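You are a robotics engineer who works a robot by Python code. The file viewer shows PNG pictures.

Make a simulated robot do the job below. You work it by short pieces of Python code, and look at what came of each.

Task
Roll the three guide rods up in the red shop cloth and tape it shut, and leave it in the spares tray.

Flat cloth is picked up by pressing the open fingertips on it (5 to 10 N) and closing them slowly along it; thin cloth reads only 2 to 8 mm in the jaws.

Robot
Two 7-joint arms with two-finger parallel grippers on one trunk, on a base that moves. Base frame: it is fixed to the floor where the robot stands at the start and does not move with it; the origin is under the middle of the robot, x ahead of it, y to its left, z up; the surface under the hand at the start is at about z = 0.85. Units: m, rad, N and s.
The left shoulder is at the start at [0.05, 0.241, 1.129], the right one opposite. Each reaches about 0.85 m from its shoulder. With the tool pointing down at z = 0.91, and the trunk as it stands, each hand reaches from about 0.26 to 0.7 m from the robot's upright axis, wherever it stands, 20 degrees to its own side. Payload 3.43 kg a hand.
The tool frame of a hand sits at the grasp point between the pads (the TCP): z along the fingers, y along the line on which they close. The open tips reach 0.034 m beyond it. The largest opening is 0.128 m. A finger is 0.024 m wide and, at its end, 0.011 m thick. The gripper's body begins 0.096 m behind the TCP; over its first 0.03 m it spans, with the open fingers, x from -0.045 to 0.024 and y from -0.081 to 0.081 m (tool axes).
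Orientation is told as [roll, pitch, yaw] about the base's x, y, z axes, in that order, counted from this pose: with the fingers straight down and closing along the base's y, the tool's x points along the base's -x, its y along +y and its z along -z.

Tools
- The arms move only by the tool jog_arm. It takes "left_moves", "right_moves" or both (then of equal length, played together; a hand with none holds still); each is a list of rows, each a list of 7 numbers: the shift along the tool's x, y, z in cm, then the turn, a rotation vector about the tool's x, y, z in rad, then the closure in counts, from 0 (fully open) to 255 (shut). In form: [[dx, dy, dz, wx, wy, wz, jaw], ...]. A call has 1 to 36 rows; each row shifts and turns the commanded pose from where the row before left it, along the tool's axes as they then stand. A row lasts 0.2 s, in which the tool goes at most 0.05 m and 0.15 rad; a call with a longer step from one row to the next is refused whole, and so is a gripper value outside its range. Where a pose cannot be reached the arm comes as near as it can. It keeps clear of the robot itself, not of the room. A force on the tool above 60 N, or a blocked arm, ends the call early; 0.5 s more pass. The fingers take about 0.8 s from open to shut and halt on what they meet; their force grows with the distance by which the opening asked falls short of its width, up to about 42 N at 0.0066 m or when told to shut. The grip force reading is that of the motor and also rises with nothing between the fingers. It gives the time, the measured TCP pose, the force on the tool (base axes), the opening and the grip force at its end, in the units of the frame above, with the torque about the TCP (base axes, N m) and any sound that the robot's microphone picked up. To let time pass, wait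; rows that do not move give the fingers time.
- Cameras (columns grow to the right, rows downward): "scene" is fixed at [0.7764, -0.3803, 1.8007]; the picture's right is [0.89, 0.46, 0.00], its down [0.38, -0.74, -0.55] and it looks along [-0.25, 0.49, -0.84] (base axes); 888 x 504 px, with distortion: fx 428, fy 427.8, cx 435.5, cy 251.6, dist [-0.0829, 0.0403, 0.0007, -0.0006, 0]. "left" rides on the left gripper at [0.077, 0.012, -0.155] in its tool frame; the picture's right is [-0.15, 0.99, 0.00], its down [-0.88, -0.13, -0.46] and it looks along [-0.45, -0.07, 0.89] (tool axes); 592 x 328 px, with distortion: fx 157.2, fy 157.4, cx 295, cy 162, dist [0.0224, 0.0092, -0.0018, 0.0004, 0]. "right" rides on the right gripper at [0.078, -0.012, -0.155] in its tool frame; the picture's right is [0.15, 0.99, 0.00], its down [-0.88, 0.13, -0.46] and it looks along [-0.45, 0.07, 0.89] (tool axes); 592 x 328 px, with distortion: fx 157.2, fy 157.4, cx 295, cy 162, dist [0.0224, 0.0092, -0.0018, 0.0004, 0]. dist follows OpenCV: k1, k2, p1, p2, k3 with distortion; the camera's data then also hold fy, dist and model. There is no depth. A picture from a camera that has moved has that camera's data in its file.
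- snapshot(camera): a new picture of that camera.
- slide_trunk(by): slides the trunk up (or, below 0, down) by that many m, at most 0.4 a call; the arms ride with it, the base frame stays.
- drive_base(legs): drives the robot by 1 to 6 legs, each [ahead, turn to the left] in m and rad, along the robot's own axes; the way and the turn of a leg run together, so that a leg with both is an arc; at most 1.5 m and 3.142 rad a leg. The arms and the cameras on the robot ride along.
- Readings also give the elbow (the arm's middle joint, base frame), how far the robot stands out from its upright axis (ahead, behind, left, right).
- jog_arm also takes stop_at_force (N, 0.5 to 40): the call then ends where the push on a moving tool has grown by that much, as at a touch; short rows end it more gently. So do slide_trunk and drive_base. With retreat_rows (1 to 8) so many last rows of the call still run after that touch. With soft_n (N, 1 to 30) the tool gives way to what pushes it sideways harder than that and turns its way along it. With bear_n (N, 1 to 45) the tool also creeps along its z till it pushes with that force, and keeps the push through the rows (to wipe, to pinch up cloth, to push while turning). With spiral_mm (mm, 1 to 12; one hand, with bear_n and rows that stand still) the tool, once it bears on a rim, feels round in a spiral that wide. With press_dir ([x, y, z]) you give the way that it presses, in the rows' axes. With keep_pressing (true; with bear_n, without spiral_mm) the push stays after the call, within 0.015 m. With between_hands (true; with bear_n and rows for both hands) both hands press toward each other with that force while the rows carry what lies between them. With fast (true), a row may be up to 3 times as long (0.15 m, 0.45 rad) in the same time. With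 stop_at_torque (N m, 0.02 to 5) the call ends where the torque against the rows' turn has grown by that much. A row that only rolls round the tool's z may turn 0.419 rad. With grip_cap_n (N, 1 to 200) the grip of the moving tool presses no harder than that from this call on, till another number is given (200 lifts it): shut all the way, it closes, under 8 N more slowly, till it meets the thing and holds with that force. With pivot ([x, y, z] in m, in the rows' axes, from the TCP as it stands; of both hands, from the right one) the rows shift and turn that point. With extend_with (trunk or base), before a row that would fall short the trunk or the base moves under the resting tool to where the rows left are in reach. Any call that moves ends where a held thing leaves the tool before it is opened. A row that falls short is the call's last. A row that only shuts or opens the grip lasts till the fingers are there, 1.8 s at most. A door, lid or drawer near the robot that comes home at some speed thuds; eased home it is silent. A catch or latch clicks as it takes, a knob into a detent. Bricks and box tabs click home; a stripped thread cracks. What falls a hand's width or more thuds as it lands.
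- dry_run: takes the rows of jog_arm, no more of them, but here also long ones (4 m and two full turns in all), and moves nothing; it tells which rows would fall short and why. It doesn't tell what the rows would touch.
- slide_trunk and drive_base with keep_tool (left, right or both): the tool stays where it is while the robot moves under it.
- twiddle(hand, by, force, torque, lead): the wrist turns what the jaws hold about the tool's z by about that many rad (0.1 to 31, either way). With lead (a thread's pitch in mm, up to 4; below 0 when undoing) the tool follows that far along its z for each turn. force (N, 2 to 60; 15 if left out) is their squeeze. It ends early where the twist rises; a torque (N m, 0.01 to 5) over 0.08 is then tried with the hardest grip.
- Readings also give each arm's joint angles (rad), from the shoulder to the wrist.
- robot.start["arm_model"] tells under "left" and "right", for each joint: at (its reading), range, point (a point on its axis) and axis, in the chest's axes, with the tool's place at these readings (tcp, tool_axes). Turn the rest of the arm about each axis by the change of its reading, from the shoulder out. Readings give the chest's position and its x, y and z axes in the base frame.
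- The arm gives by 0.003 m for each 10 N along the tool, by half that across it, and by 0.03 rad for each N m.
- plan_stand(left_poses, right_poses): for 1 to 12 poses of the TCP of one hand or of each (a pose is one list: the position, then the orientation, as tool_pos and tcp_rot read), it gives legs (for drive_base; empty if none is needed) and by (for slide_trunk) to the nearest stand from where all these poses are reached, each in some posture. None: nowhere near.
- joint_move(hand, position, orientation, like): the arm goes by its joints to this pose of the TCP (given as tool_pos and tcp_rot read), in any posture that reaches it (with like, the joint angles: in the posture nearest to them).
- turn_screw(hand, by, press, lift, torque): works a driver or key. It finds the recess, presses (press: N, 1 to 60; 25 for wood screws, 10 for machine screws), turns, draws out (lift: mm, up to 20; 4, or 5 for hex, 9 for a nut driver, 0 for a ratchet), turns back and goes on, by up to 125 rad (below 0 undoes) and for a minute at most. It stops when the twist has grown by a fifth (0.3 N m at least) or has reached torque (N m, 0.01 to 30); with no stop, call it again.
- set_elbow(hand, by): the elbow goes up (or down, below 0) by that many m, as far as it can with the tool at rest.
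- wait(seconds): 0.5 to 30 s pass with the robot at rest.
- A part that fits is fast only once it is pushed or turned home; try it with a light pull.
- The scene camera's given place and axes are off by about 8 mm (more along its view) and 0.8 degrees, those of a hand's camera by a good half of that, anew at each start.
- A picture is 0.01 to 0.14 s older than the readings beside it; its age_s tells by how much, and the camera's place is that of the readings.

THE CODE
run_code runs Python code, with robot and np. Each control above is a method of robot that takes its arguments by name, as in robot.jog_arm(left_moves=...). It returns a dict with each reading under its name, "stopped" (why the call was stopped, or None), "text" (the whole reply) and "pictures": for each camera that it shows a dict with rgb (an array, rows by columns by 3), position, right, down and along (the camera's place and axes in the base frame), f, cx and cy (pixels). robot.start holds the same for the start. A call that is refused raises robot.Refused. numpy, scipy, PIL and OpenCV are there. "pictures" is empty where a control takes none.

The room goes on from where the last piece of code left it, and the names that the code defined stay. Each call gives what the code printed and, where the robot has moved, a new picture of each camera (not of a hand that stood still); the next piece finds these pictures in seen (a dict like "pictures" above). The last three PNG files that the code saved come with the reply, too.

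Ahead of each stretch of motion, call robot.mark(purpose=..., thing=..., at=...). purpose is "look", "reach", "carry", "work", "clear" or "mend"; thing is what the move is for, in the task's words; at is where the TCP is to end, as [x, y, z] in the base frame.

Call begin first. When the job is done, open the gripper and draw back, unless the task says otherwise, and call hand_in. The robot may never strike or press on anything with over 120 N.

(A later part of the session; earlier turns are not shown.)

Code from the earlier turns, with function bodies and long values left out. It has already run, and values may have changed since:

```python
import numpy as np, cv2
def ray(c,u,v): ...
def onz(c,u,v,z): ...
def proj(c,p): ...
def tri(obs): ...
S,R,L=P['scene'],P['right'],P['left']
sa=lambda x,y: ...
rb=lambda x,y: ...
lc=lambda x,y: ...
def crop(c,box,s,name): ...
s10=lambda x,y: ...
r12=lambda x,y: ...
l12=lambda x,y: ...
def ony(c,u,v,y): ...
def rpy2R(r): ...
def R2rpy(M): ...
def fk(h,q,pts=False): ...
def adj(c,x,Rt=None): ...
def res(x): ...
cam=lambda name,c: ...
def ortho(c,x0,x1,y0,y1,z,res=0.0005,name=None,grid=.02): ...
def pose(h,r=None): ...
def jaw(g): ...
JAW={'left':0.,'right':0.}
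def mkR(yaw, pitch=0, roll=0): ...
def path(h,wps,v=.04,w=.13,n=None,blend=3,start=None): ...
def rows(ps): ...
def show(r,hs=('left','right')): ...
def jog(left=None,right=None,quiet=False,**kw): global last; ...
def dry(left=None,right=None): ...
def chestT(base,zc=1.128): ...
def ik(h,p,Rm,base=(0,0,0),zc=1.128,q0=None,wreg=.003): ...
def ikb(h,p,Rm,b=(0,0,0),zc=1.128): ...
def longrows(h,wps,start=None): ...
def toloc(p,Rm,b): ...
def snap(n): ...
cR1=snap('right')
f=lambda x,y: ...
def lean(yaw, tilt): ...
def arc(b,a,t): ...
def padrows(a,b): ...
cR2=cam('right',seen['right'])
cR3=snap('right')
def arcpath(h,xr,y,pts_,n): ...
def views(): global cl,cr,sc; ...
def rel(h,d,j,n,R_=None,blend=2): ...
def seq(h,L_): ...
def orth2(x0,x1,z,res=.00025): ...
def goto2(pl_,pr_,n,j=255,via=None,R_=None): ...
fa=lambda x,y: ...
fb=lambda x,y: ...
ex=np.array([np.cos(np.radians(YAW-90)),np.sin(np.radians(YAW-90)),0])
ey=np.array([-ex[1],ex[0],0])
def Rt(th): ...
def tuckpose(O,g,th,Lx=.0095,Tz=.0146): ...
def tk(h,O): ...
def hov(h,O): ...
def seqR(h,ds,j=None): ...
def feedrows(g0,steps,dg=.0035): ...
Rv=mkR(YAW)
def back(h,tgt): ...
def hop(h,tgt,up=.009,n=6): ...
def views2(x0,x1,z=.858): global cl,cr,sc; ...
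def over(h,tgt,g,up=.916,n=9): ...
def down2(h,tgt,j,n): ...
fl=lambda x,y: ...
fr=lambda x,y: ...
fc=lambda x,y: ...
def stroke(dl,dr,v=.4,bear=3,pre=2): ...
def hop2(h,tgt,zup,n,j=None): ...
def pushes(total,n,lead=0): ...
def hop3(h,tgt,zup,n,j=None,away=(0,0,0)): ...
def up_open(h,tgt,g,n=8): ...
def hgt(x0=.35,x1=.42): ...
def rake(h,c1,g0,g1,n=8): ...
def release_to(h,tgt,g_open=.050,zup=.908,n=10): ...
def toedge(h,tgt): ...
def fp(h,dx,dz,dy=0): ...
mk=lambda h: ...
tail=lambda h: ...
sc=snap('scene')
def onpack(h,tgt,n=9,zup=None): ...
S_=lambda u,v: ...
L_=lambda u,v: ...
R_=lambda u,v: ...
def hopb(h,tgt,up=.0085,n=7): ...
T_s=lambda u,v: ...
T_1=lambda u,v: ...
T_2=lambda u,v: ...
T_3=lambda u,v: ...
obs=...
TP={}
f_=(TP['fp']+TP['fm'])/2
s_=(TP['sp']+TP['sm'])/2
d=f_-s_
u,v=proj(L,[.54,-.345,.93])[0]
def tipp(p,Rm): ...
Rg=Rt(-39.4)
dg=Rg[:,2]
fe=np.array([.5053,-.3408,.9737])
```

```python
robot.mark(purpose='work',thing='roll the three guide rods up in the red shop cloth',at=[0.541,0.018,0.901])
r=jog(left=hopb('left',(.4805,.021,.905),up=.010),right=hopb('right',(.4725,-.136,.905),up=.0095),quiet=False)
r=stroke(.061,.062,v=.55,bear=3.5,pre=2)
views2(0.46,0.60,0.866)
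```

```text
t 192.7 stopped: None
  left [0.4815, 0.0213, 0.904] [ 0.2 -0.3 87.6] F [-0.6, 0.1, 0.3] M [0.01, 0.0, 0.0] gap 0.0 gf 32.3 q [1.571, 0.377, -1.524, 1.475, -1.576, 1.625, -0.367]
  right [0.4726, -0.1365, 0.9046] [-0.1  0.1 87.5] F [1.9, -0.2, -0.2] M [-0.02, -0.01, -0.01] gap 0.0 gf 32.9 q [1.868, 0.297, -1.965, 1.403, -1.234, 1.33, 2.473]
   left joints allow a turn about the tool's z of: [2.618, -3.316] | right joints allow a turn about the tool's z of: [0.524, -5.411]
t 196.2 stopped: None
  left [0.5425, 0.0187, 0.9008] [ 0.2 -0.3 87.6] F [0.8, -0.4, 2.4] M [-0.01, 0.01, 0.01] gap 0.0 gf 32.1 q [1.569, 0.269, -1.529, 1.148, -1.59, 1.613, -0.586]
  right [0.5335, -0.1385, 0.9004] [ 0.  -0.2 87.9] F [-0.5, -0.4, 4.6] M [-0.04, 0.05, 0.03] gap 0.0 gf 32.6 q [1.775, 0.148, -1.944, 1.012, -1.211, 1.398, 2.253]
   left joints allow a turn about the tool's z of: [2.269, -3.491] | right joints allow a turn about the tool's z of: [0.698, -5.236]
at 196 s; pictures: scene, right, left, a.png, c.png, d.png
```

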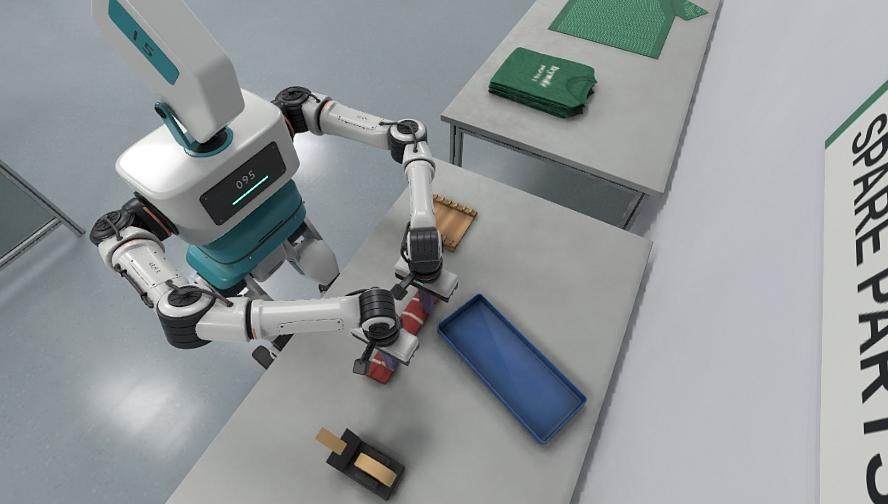

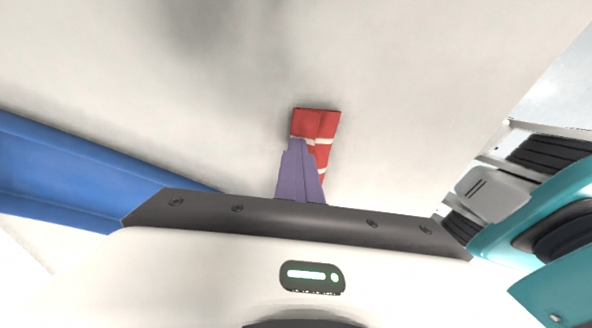

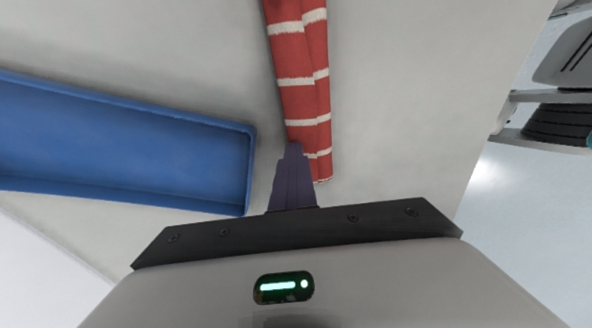

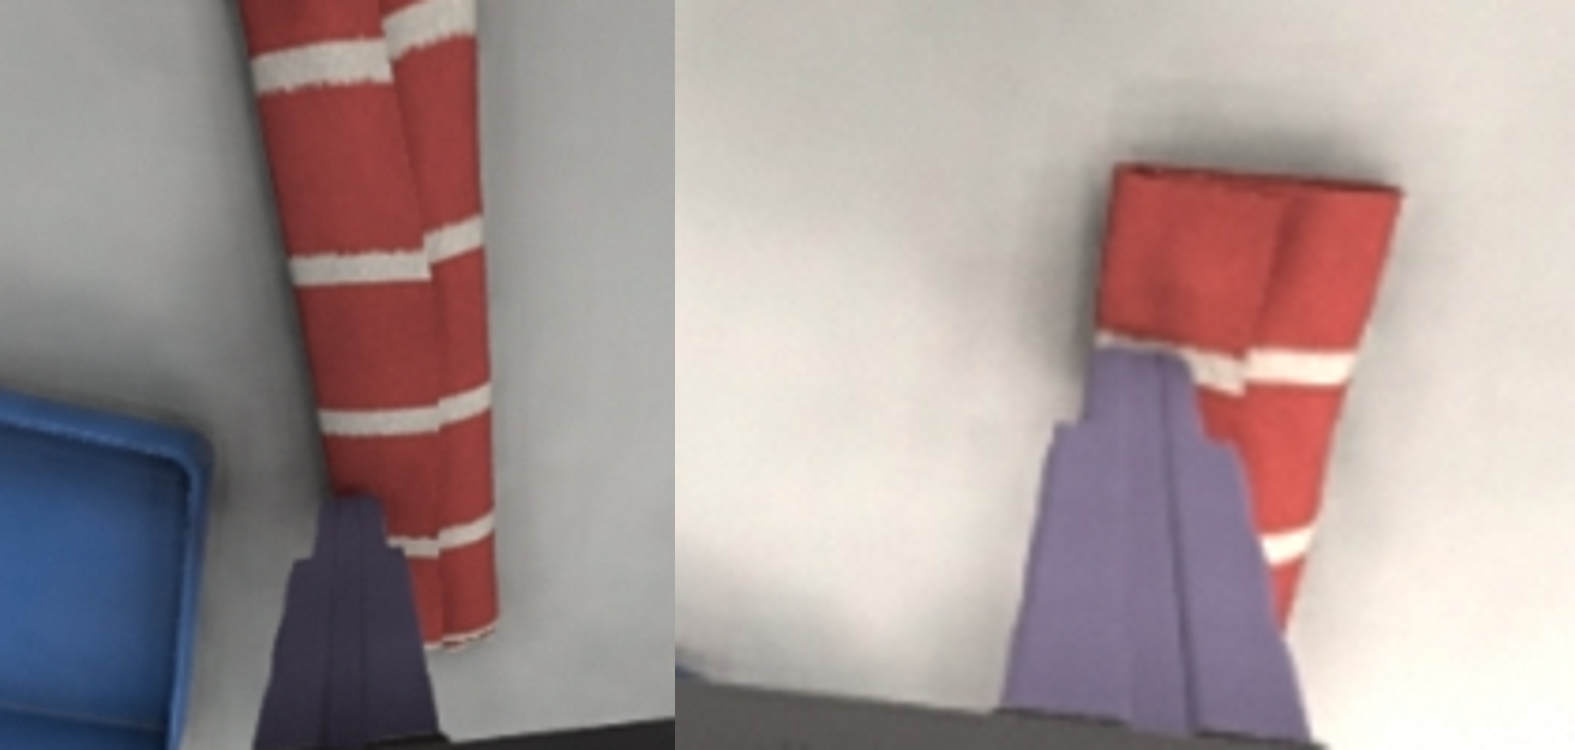

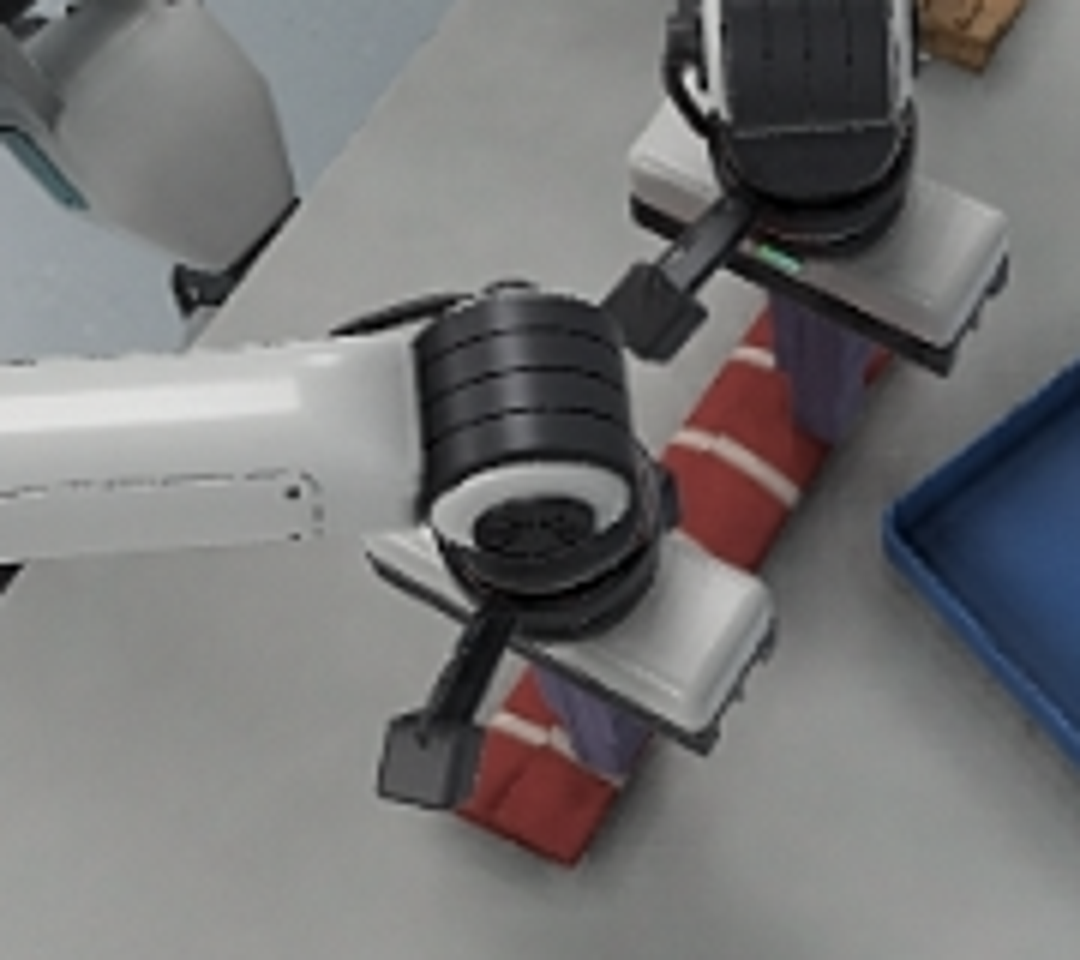

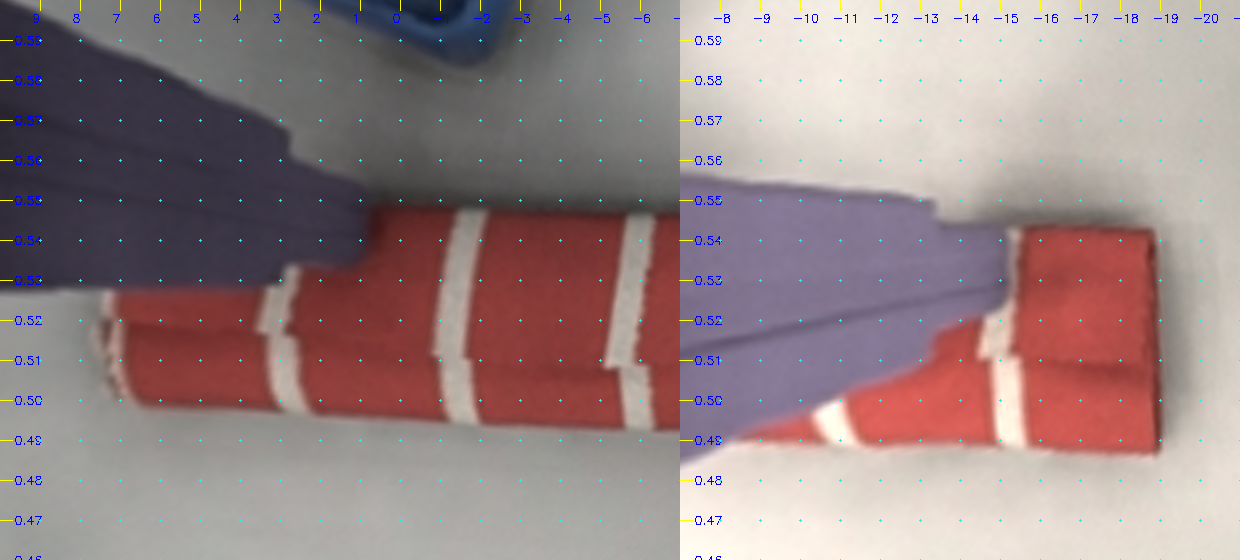

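```python
robot.mark(purpose='work',thing='hold the flap of the rolled red shop cloth down',at=[0.5425,0.019,0.90])
r=jog(left=[[0,0,0,0,0,0,255]]*2,bear_n=4,keep_pressing=True)
robot.mark(purpose='reach',thing='tape strip on the dispenser',at=list(tipp(fe+.015*dg,Rg).round(3)))
p0=pose('right')[0];pre=tipp(fe-.014*dg,Rg);jt=jaw(.026)
rw=rows(path('right',[(p0+[0,0,.014],None,None,.007),((.50,-.20,.968),Rt(-14),None,.03),(pre-.016*dg+[0,.02,0],Rt(-37),jt,.03),(pre,Rg,jt,.012)],blend=3))
print(len(rw));r=jog(right=rw)
show(r,['left'])
cl=snap('left');cr=snap('right');sc=snap('scene')
crop(sc,(290,270,470,480),5,'c.png');crop(cl,(230,0,380,200),6,'a.png');crop(cr,(210,50,390,210),7,'b.png')
```

```text
t 197.0 stopped: None
  left [0.5423, 0.0187, 0.9007] [ 0.1 -0.3 87.6] F [0.4, -0.7, 3.9] M [-0.04, 0.04, 0.04] gap 0.0 gf 32.3 q [1.569, 0.269, -1.529, 1.15, -1.592, 1.613, -0.585]
   left_mean force: [0.65, -0.01, 3.88] | left_still pressing with: 4 | right_mean force: [0.07, -0.6, 3.57] | left joints allow a turn about the tool's z of: [2.269, -3.491]
14
t 201.1 stopped: None
  right [0.4746, -0.3378, 1.0091] [-39.3   0.   87.3] F [0.9, 0.0, -0.7] M [0.03, -0.01, -0.01] gap 0.0267 gf 0.1 q [2.162, 1.079, -2.056, 2.018, -1.84, 1.035, 2.496]
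   left_still pressing with: 4 | right joints allow a turn about the tool's z of: [0.524, -5.585]
t 201.1 stopped: None
  left [0.5424, 0.0187, 0.9006] [ 0.2 -0.3 87.6] F [0.2, 0.4, 3.7] M [-0.05, 0.04, 0.01] gap 0.0 gf 32.1 q [1.567, 0.269, -1.529, 1.15, -1.592, 1.611, -0.585]
   left_still pressing with: 4 | right joints allow a turn about the tool's z of: [0.524, -5.585]
at 201 s; pictures: scene, right, c.png, a.png, b.png
```

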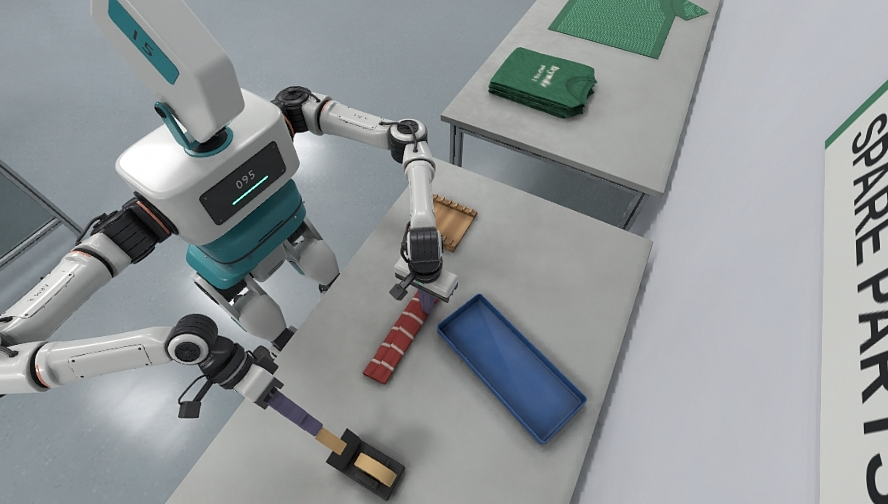

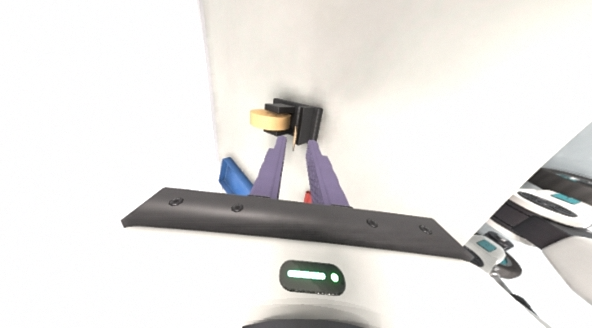

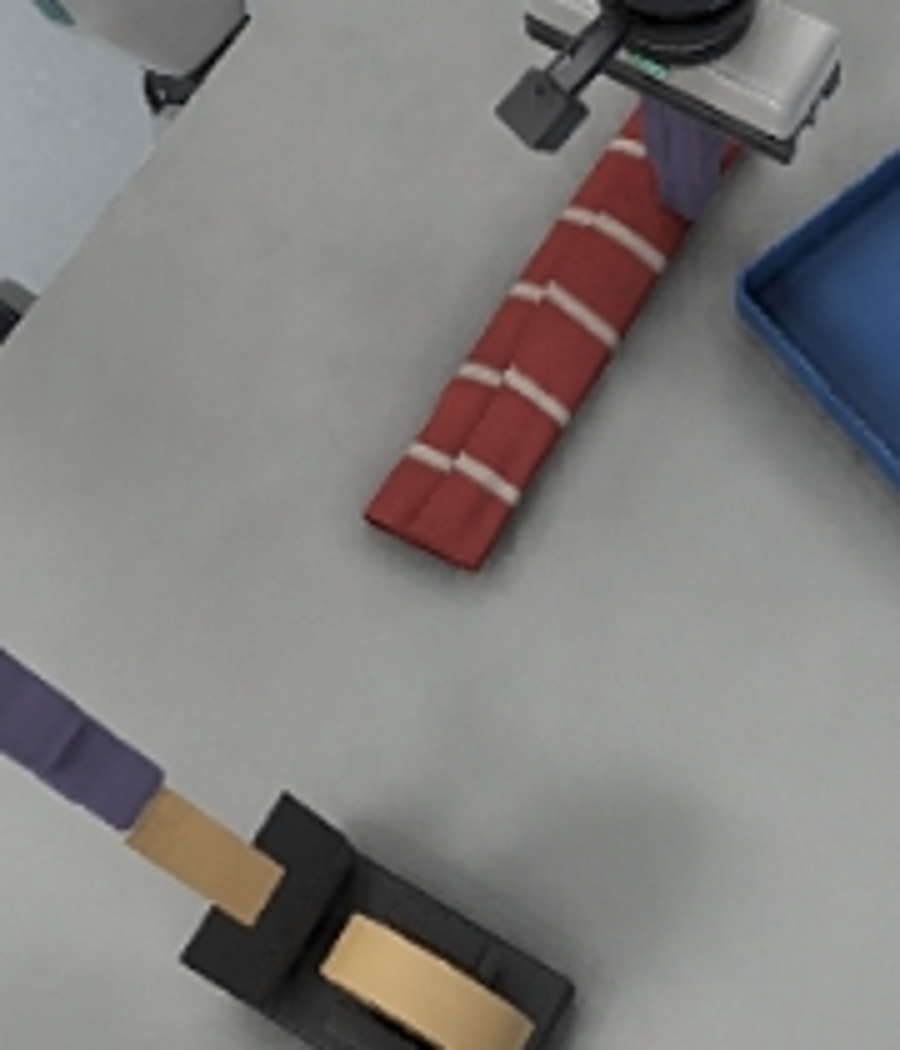

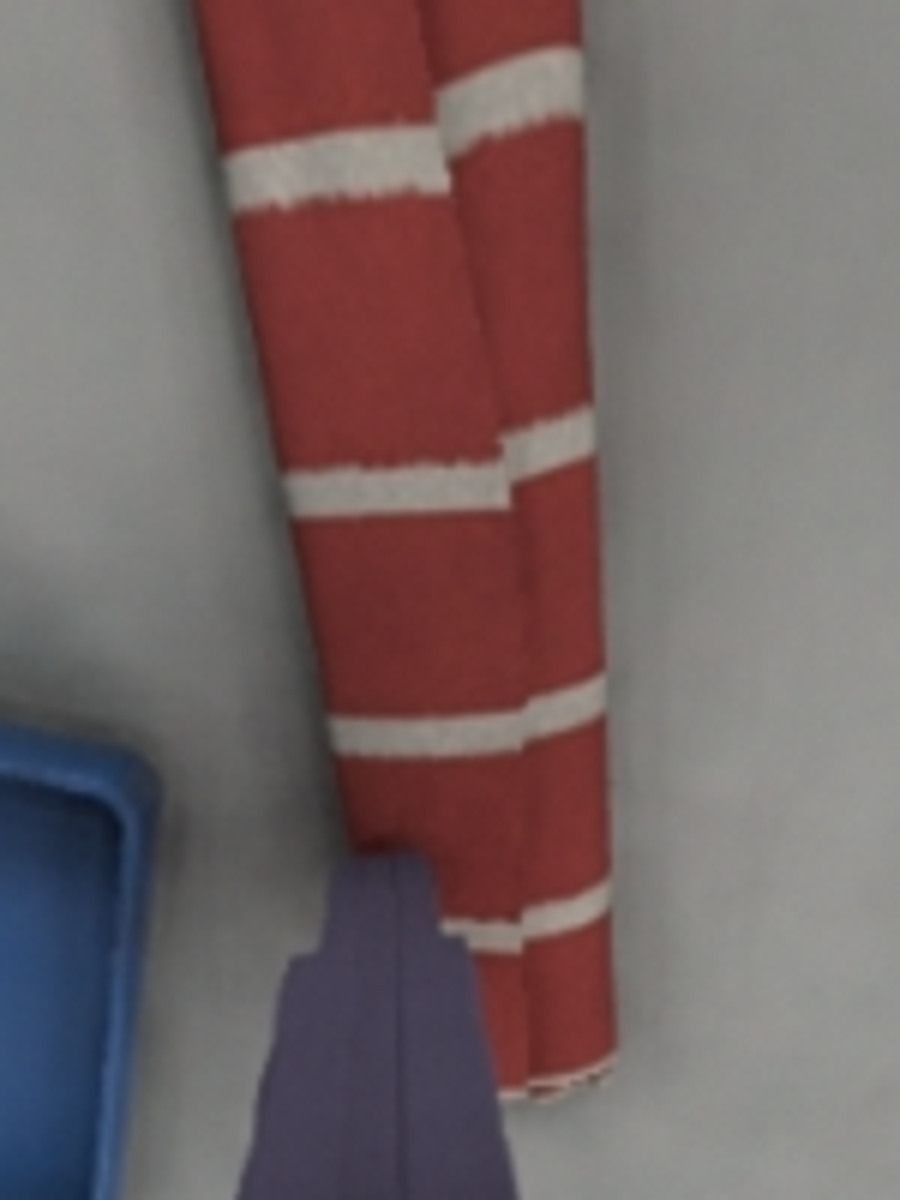

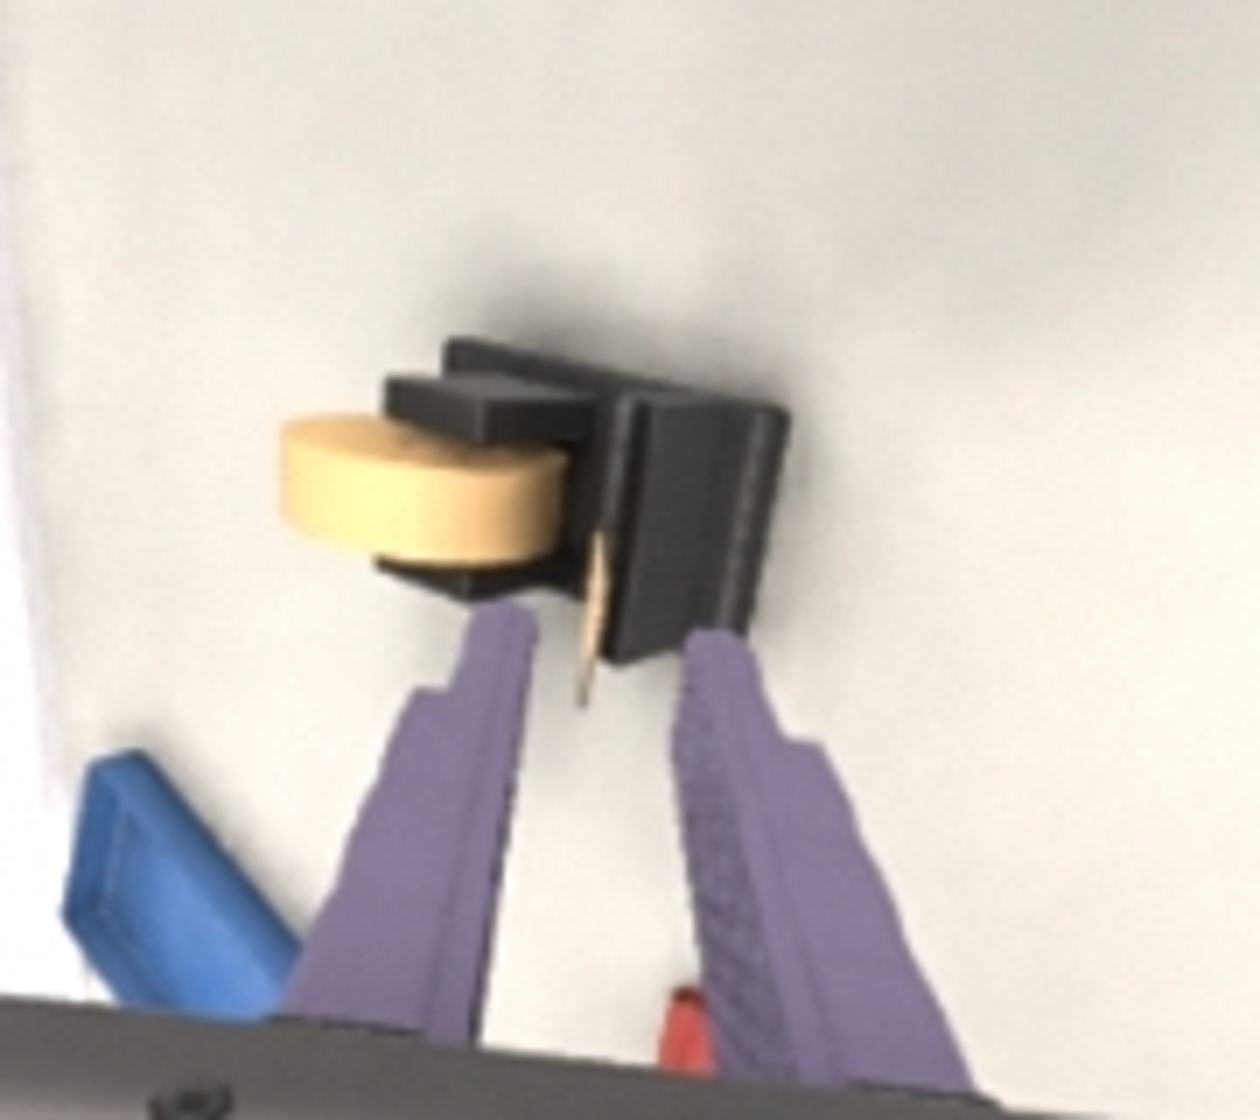

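```python
T_4=lambda u,v:(cr,210+u/7-.5,50+v/7-.5)
pR,RR=pose('right')
for k,o in dict(fp=obs['fp']+[T_4(582,708)],sm=obs['sm']+[T_4(598,530)],fp2=[T_s(270,203),T_4(582,708)],sm2=[T_s(485,547),T_4(598,530)]).items():
    p,e=tri(o);print(k,p.round(4),e,'tool',(RR.T@(p-pR)*1000).round(1))
for k,p in TP.items(): print(k,((proj(cr,p)[0]+.5-[210,50])*7).round(),(RR.T@(p-pR)*1000).round(1))
for y in (-.01335,.01335): print('tip',[((proj(cr,pR+RR@[x,y,.034])[0]+.5-[210,50])*7).round() for x in (.012,-.012)],[((proj(sc,pR+RR@[x,y,.034])[0]+.5-[290,270])*5).round() for x in (.012,-.012)])
crop(cr,(275,115,320,160),24,'b.png');crop(sc,(295,405,355,465),18,'a.png')
```

```text
fp [ 0.5052 -0.3293  0.9744] [0.0011, 0.0026, 0.0024, 0.002, 0.0014] tool [-9.9 -1.3 45.9]
sm [ 0.5477 -0.354   0.9228] [0.002, 0.0015, 0.0014, 0.0035] tool [ 12.7  -2.5 113.5]
fp2 [ 0.506  -0.3301  0.9758] [0.0003, 0.0003] tool [-9.1 -2.8 45.4]
sm2 [ 0.5488 -0.3525  0.9219] [0.0024, 0.0024] tool [ 11.2  -2.6 114.8]
fp [591. 710.] [-9.9 -0.8 46.2]
fm [603. 596.] [13.1 -1.9 47.6]
sp [591. 607.] [-11.2  -1.1 115.5]
sm [603. 508.] [ 14.2  -1.8 115.7]
shelf_p [571. 704.] [-26.8  -3.3  87.9]
shelf_m [617. 432.] [35.3 -2.1 96.7]
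tip [array([540., 616.]), array([524., 736.])] [array([119., 828.]), array([160., 769.])]
tip [array([686., 637.]), array([663., 755.])] [array([ 86., 808.]), array([126., 750.])]
at 201 s; pictures: b.png, a.png
```

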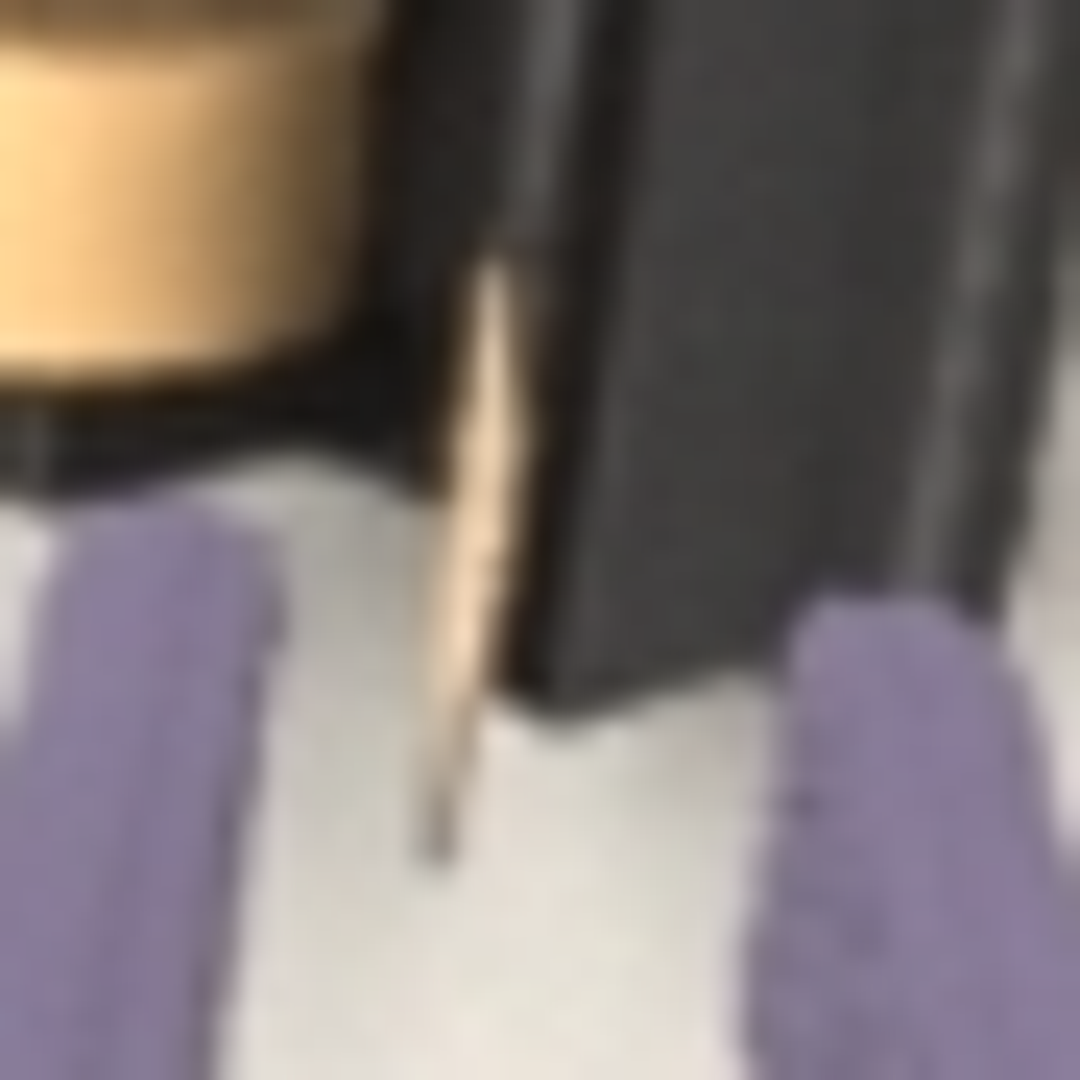

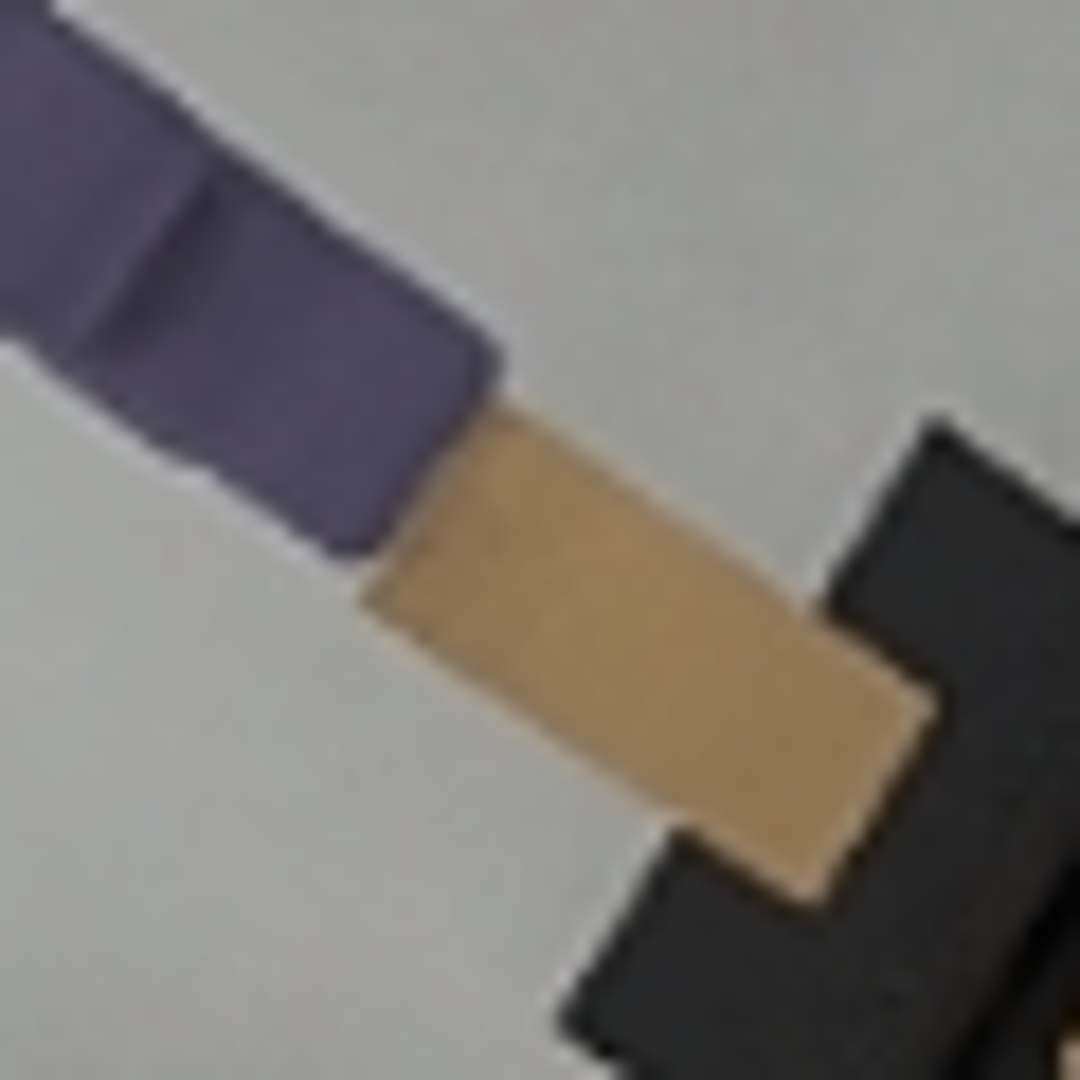

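```python
J=JAW['right']
r=jog(right=[[.08,-.13,.7,0,0,0,J],[.07,-.12,1.0,0,0,0,J],[0,0,.8,0,0,0,J],[0,0,.3,0,0,0,int(jaw(.016))],[0,0,0,0,0,0,255],[0,0,0,0,0,0,255]])
cr=snap('right');crop(cr,(255,95,340,175),12,'b.png')
robot.mark(purpose='carry',thing='tape strip onto the seam of the roll',at=[0.478,-0.062,0.90])
al=[(0,0),(.8,6),(2.5,13),(5.5,20),(7.5,27),(8,34),(7,41)]
rw=[[0,-(b[1]-a[1])/10,(b[0]-a[0])/10,0,0,0,255] for a,b in zip(al[:-1],al[1:])]
r=jog(right=rw,stop_at_force=8)
cr=snap('right');sc=snap('scene');crop(cr,(240,80,350,180),10,'c.png');crop(sc,(280,385,420,504),9,'a.png')
```

```text
t 202.8 stopped: None
  right [0.4949, -0.3411, 0.9891] [-39.3   0.   87.3] F [0.1, 0.0, 0.5] M [-0.02, 0.02, 0.0] gap 0.0015 gf 41.7 q [2.096, 1.038, -2.065, 1.955, -1.878, 0.977, 2.499]
   left_mean force: [0.03, -0.18, 4.1] | left_still pressing with: 4 | right_mean force: [0.34, 0.01, -0.26] | right joints allow a turn about the tool's z of: [0.524, -5.585]
t 205.0 stopped: None
  right [0.5321, -0.3425, 1.009] [-39.1   0.   87.5] F [-0.2, -1.0, -2.4] M [-0.01, 0.01, 0.01] gap 0.0015 gf 42.1 q [2.094, 0.935, -2.046, 1.791, -1.777, 0.963, 2.414]
   left_still pressing with: 4 | right joints allow a turn about the tool's z of: [0.524, -5.411]
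at 205 s; pictures: scene, right, b.png, c.png, a.png
```

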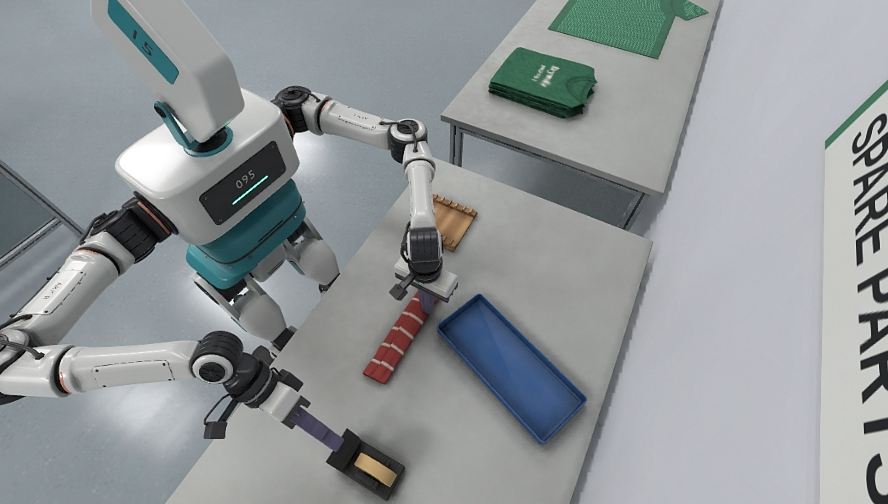

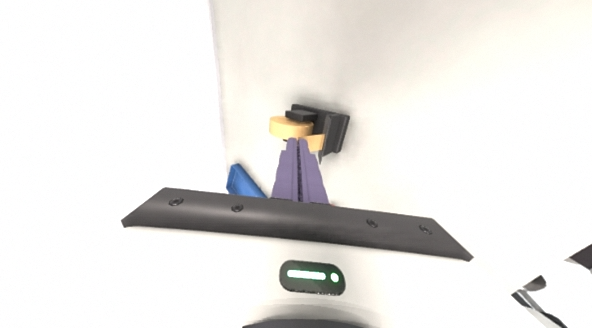

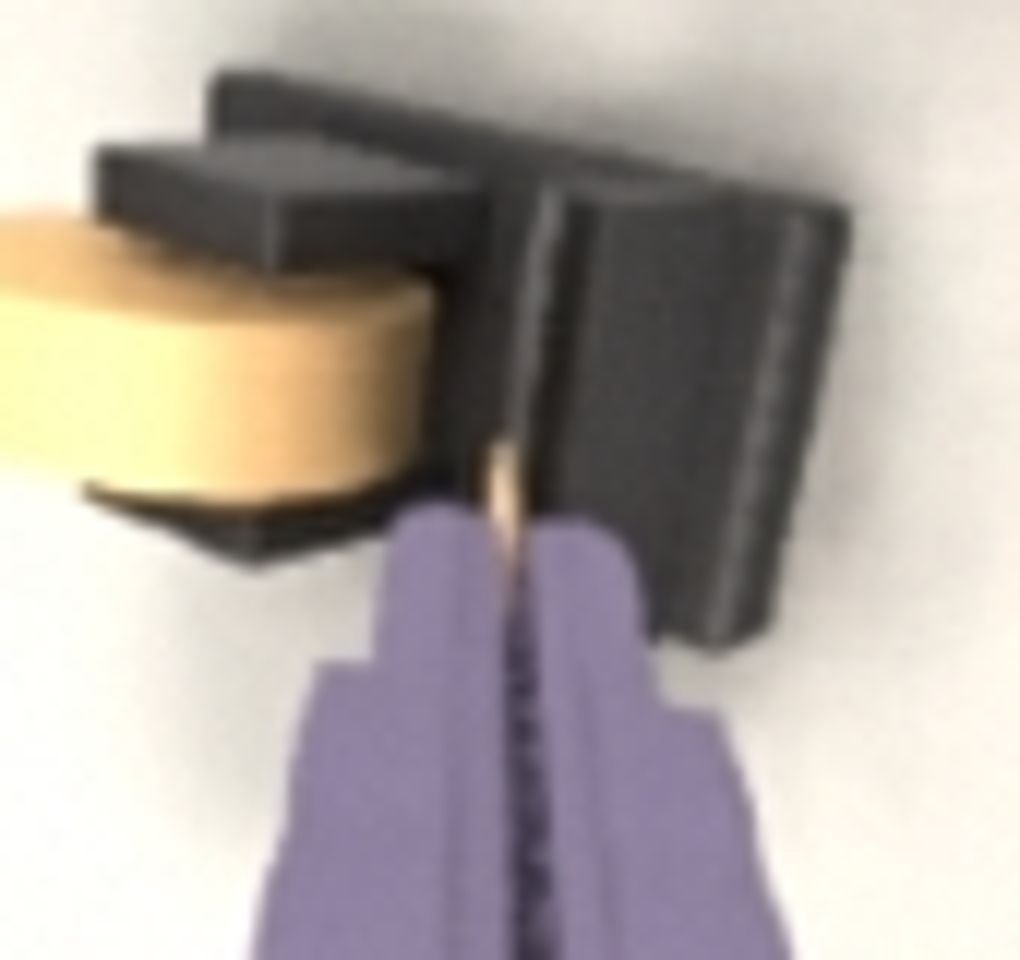

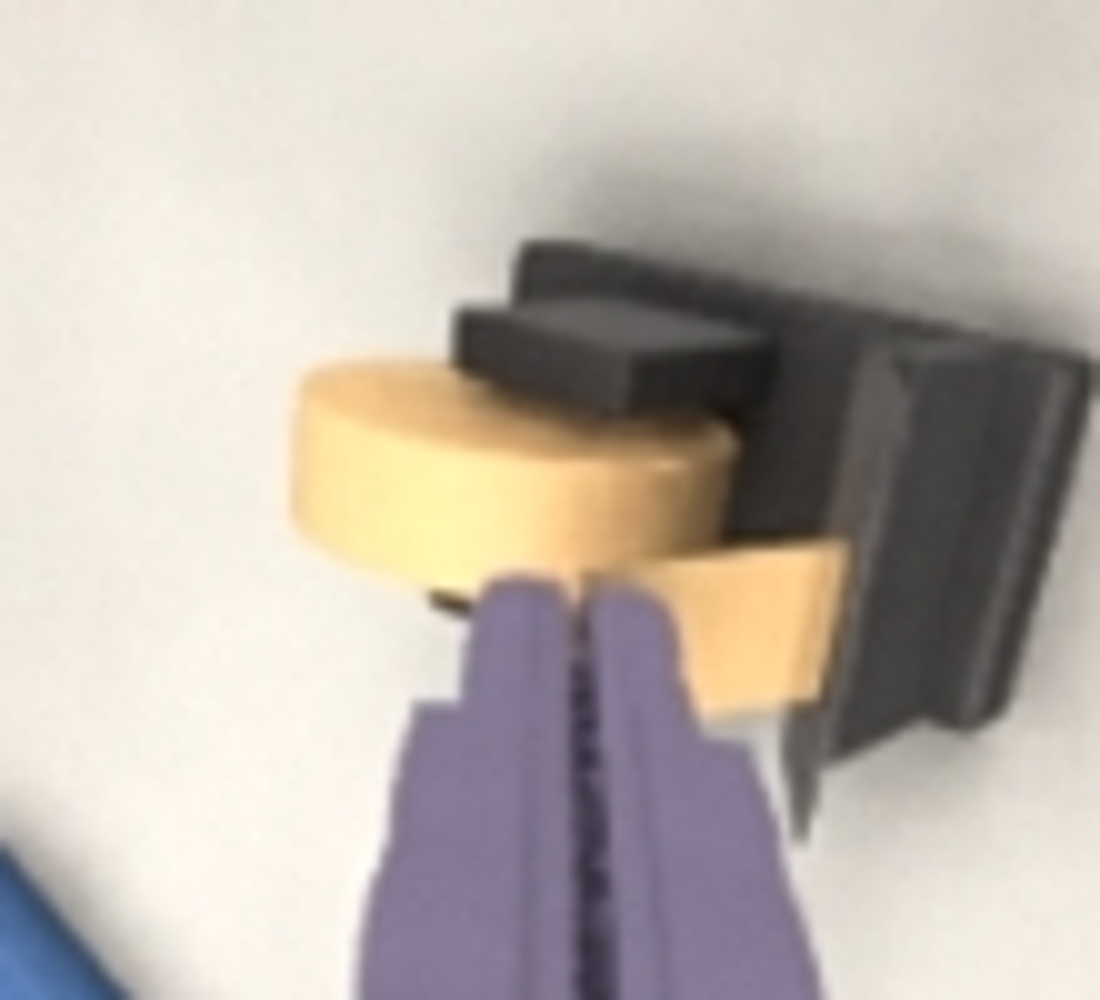

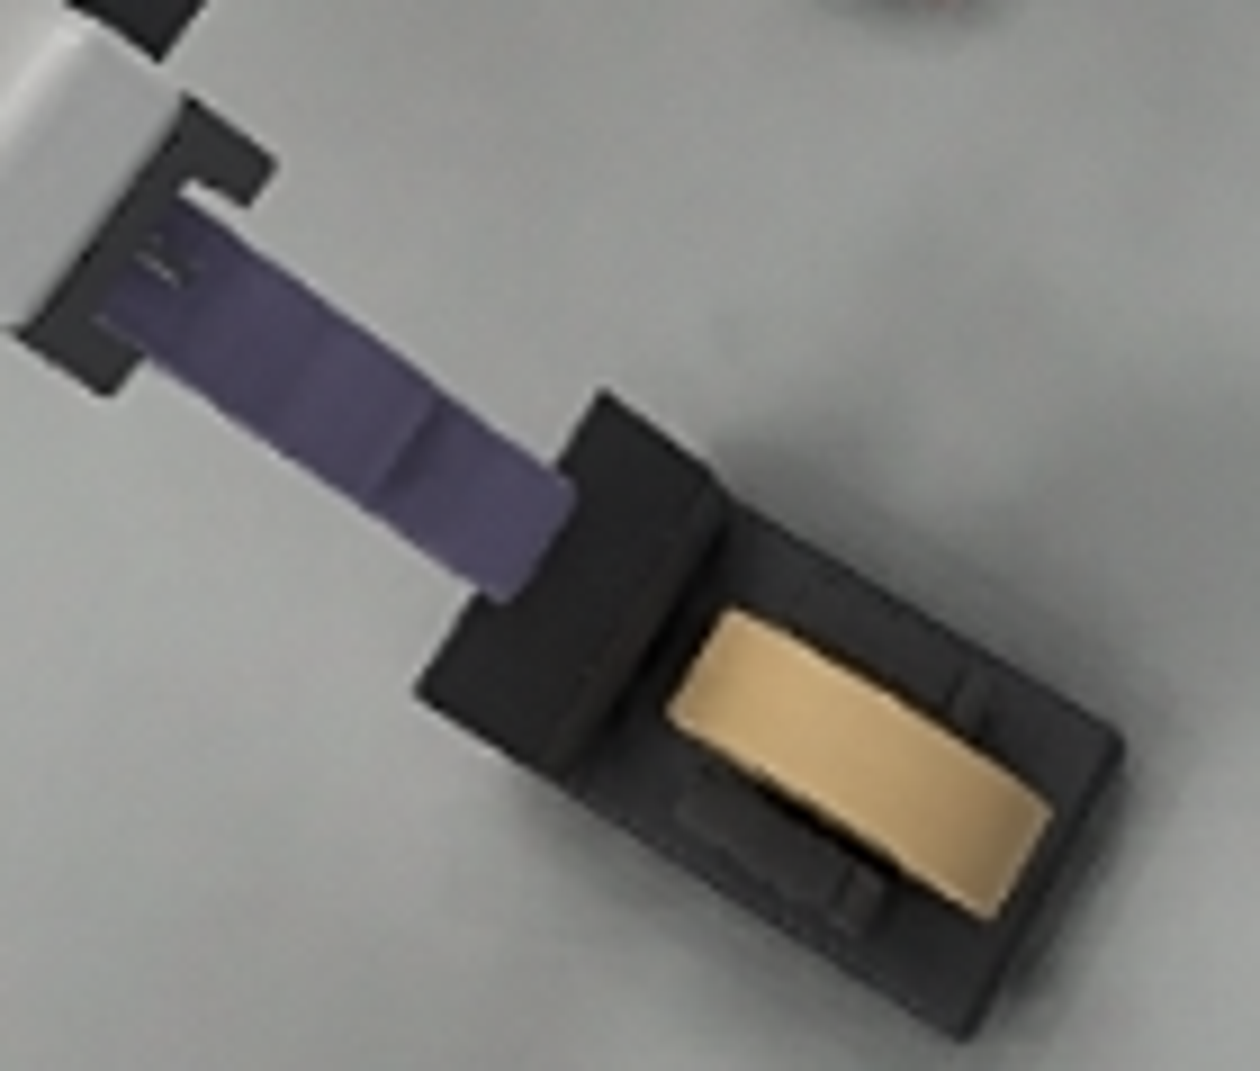

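```python
r=jog(right=seqR('right',[(.003,0,.003),(.003,0,.004),(.002,0,.005),(0,0,.005)]),stop_at_force=8)
cr=snap('right');sc=snap('scene');crop(cr,(240,80,350,180),10,'c.png');crop(sc,(280,385,420,504),9,'a.png')
```

```text
t 207.0 stopped: None
  right [0.5383, -0.3429, 1.027] [-39.2   0.   87.5] F [-0.5, -0.9, 1.0] M [-0.04, -0.02, -0.01] gap 0.0015 gf 42.0 q [2.108, 0.916, -2.021, 1.745, -1.733, 0.986, 2.372]
   left_still pressing with: 4 | right joints allow a turn about the tool's z of: [0.524, -5.411]
at 207 s; pictures: scene, right, c.png, a.png
```

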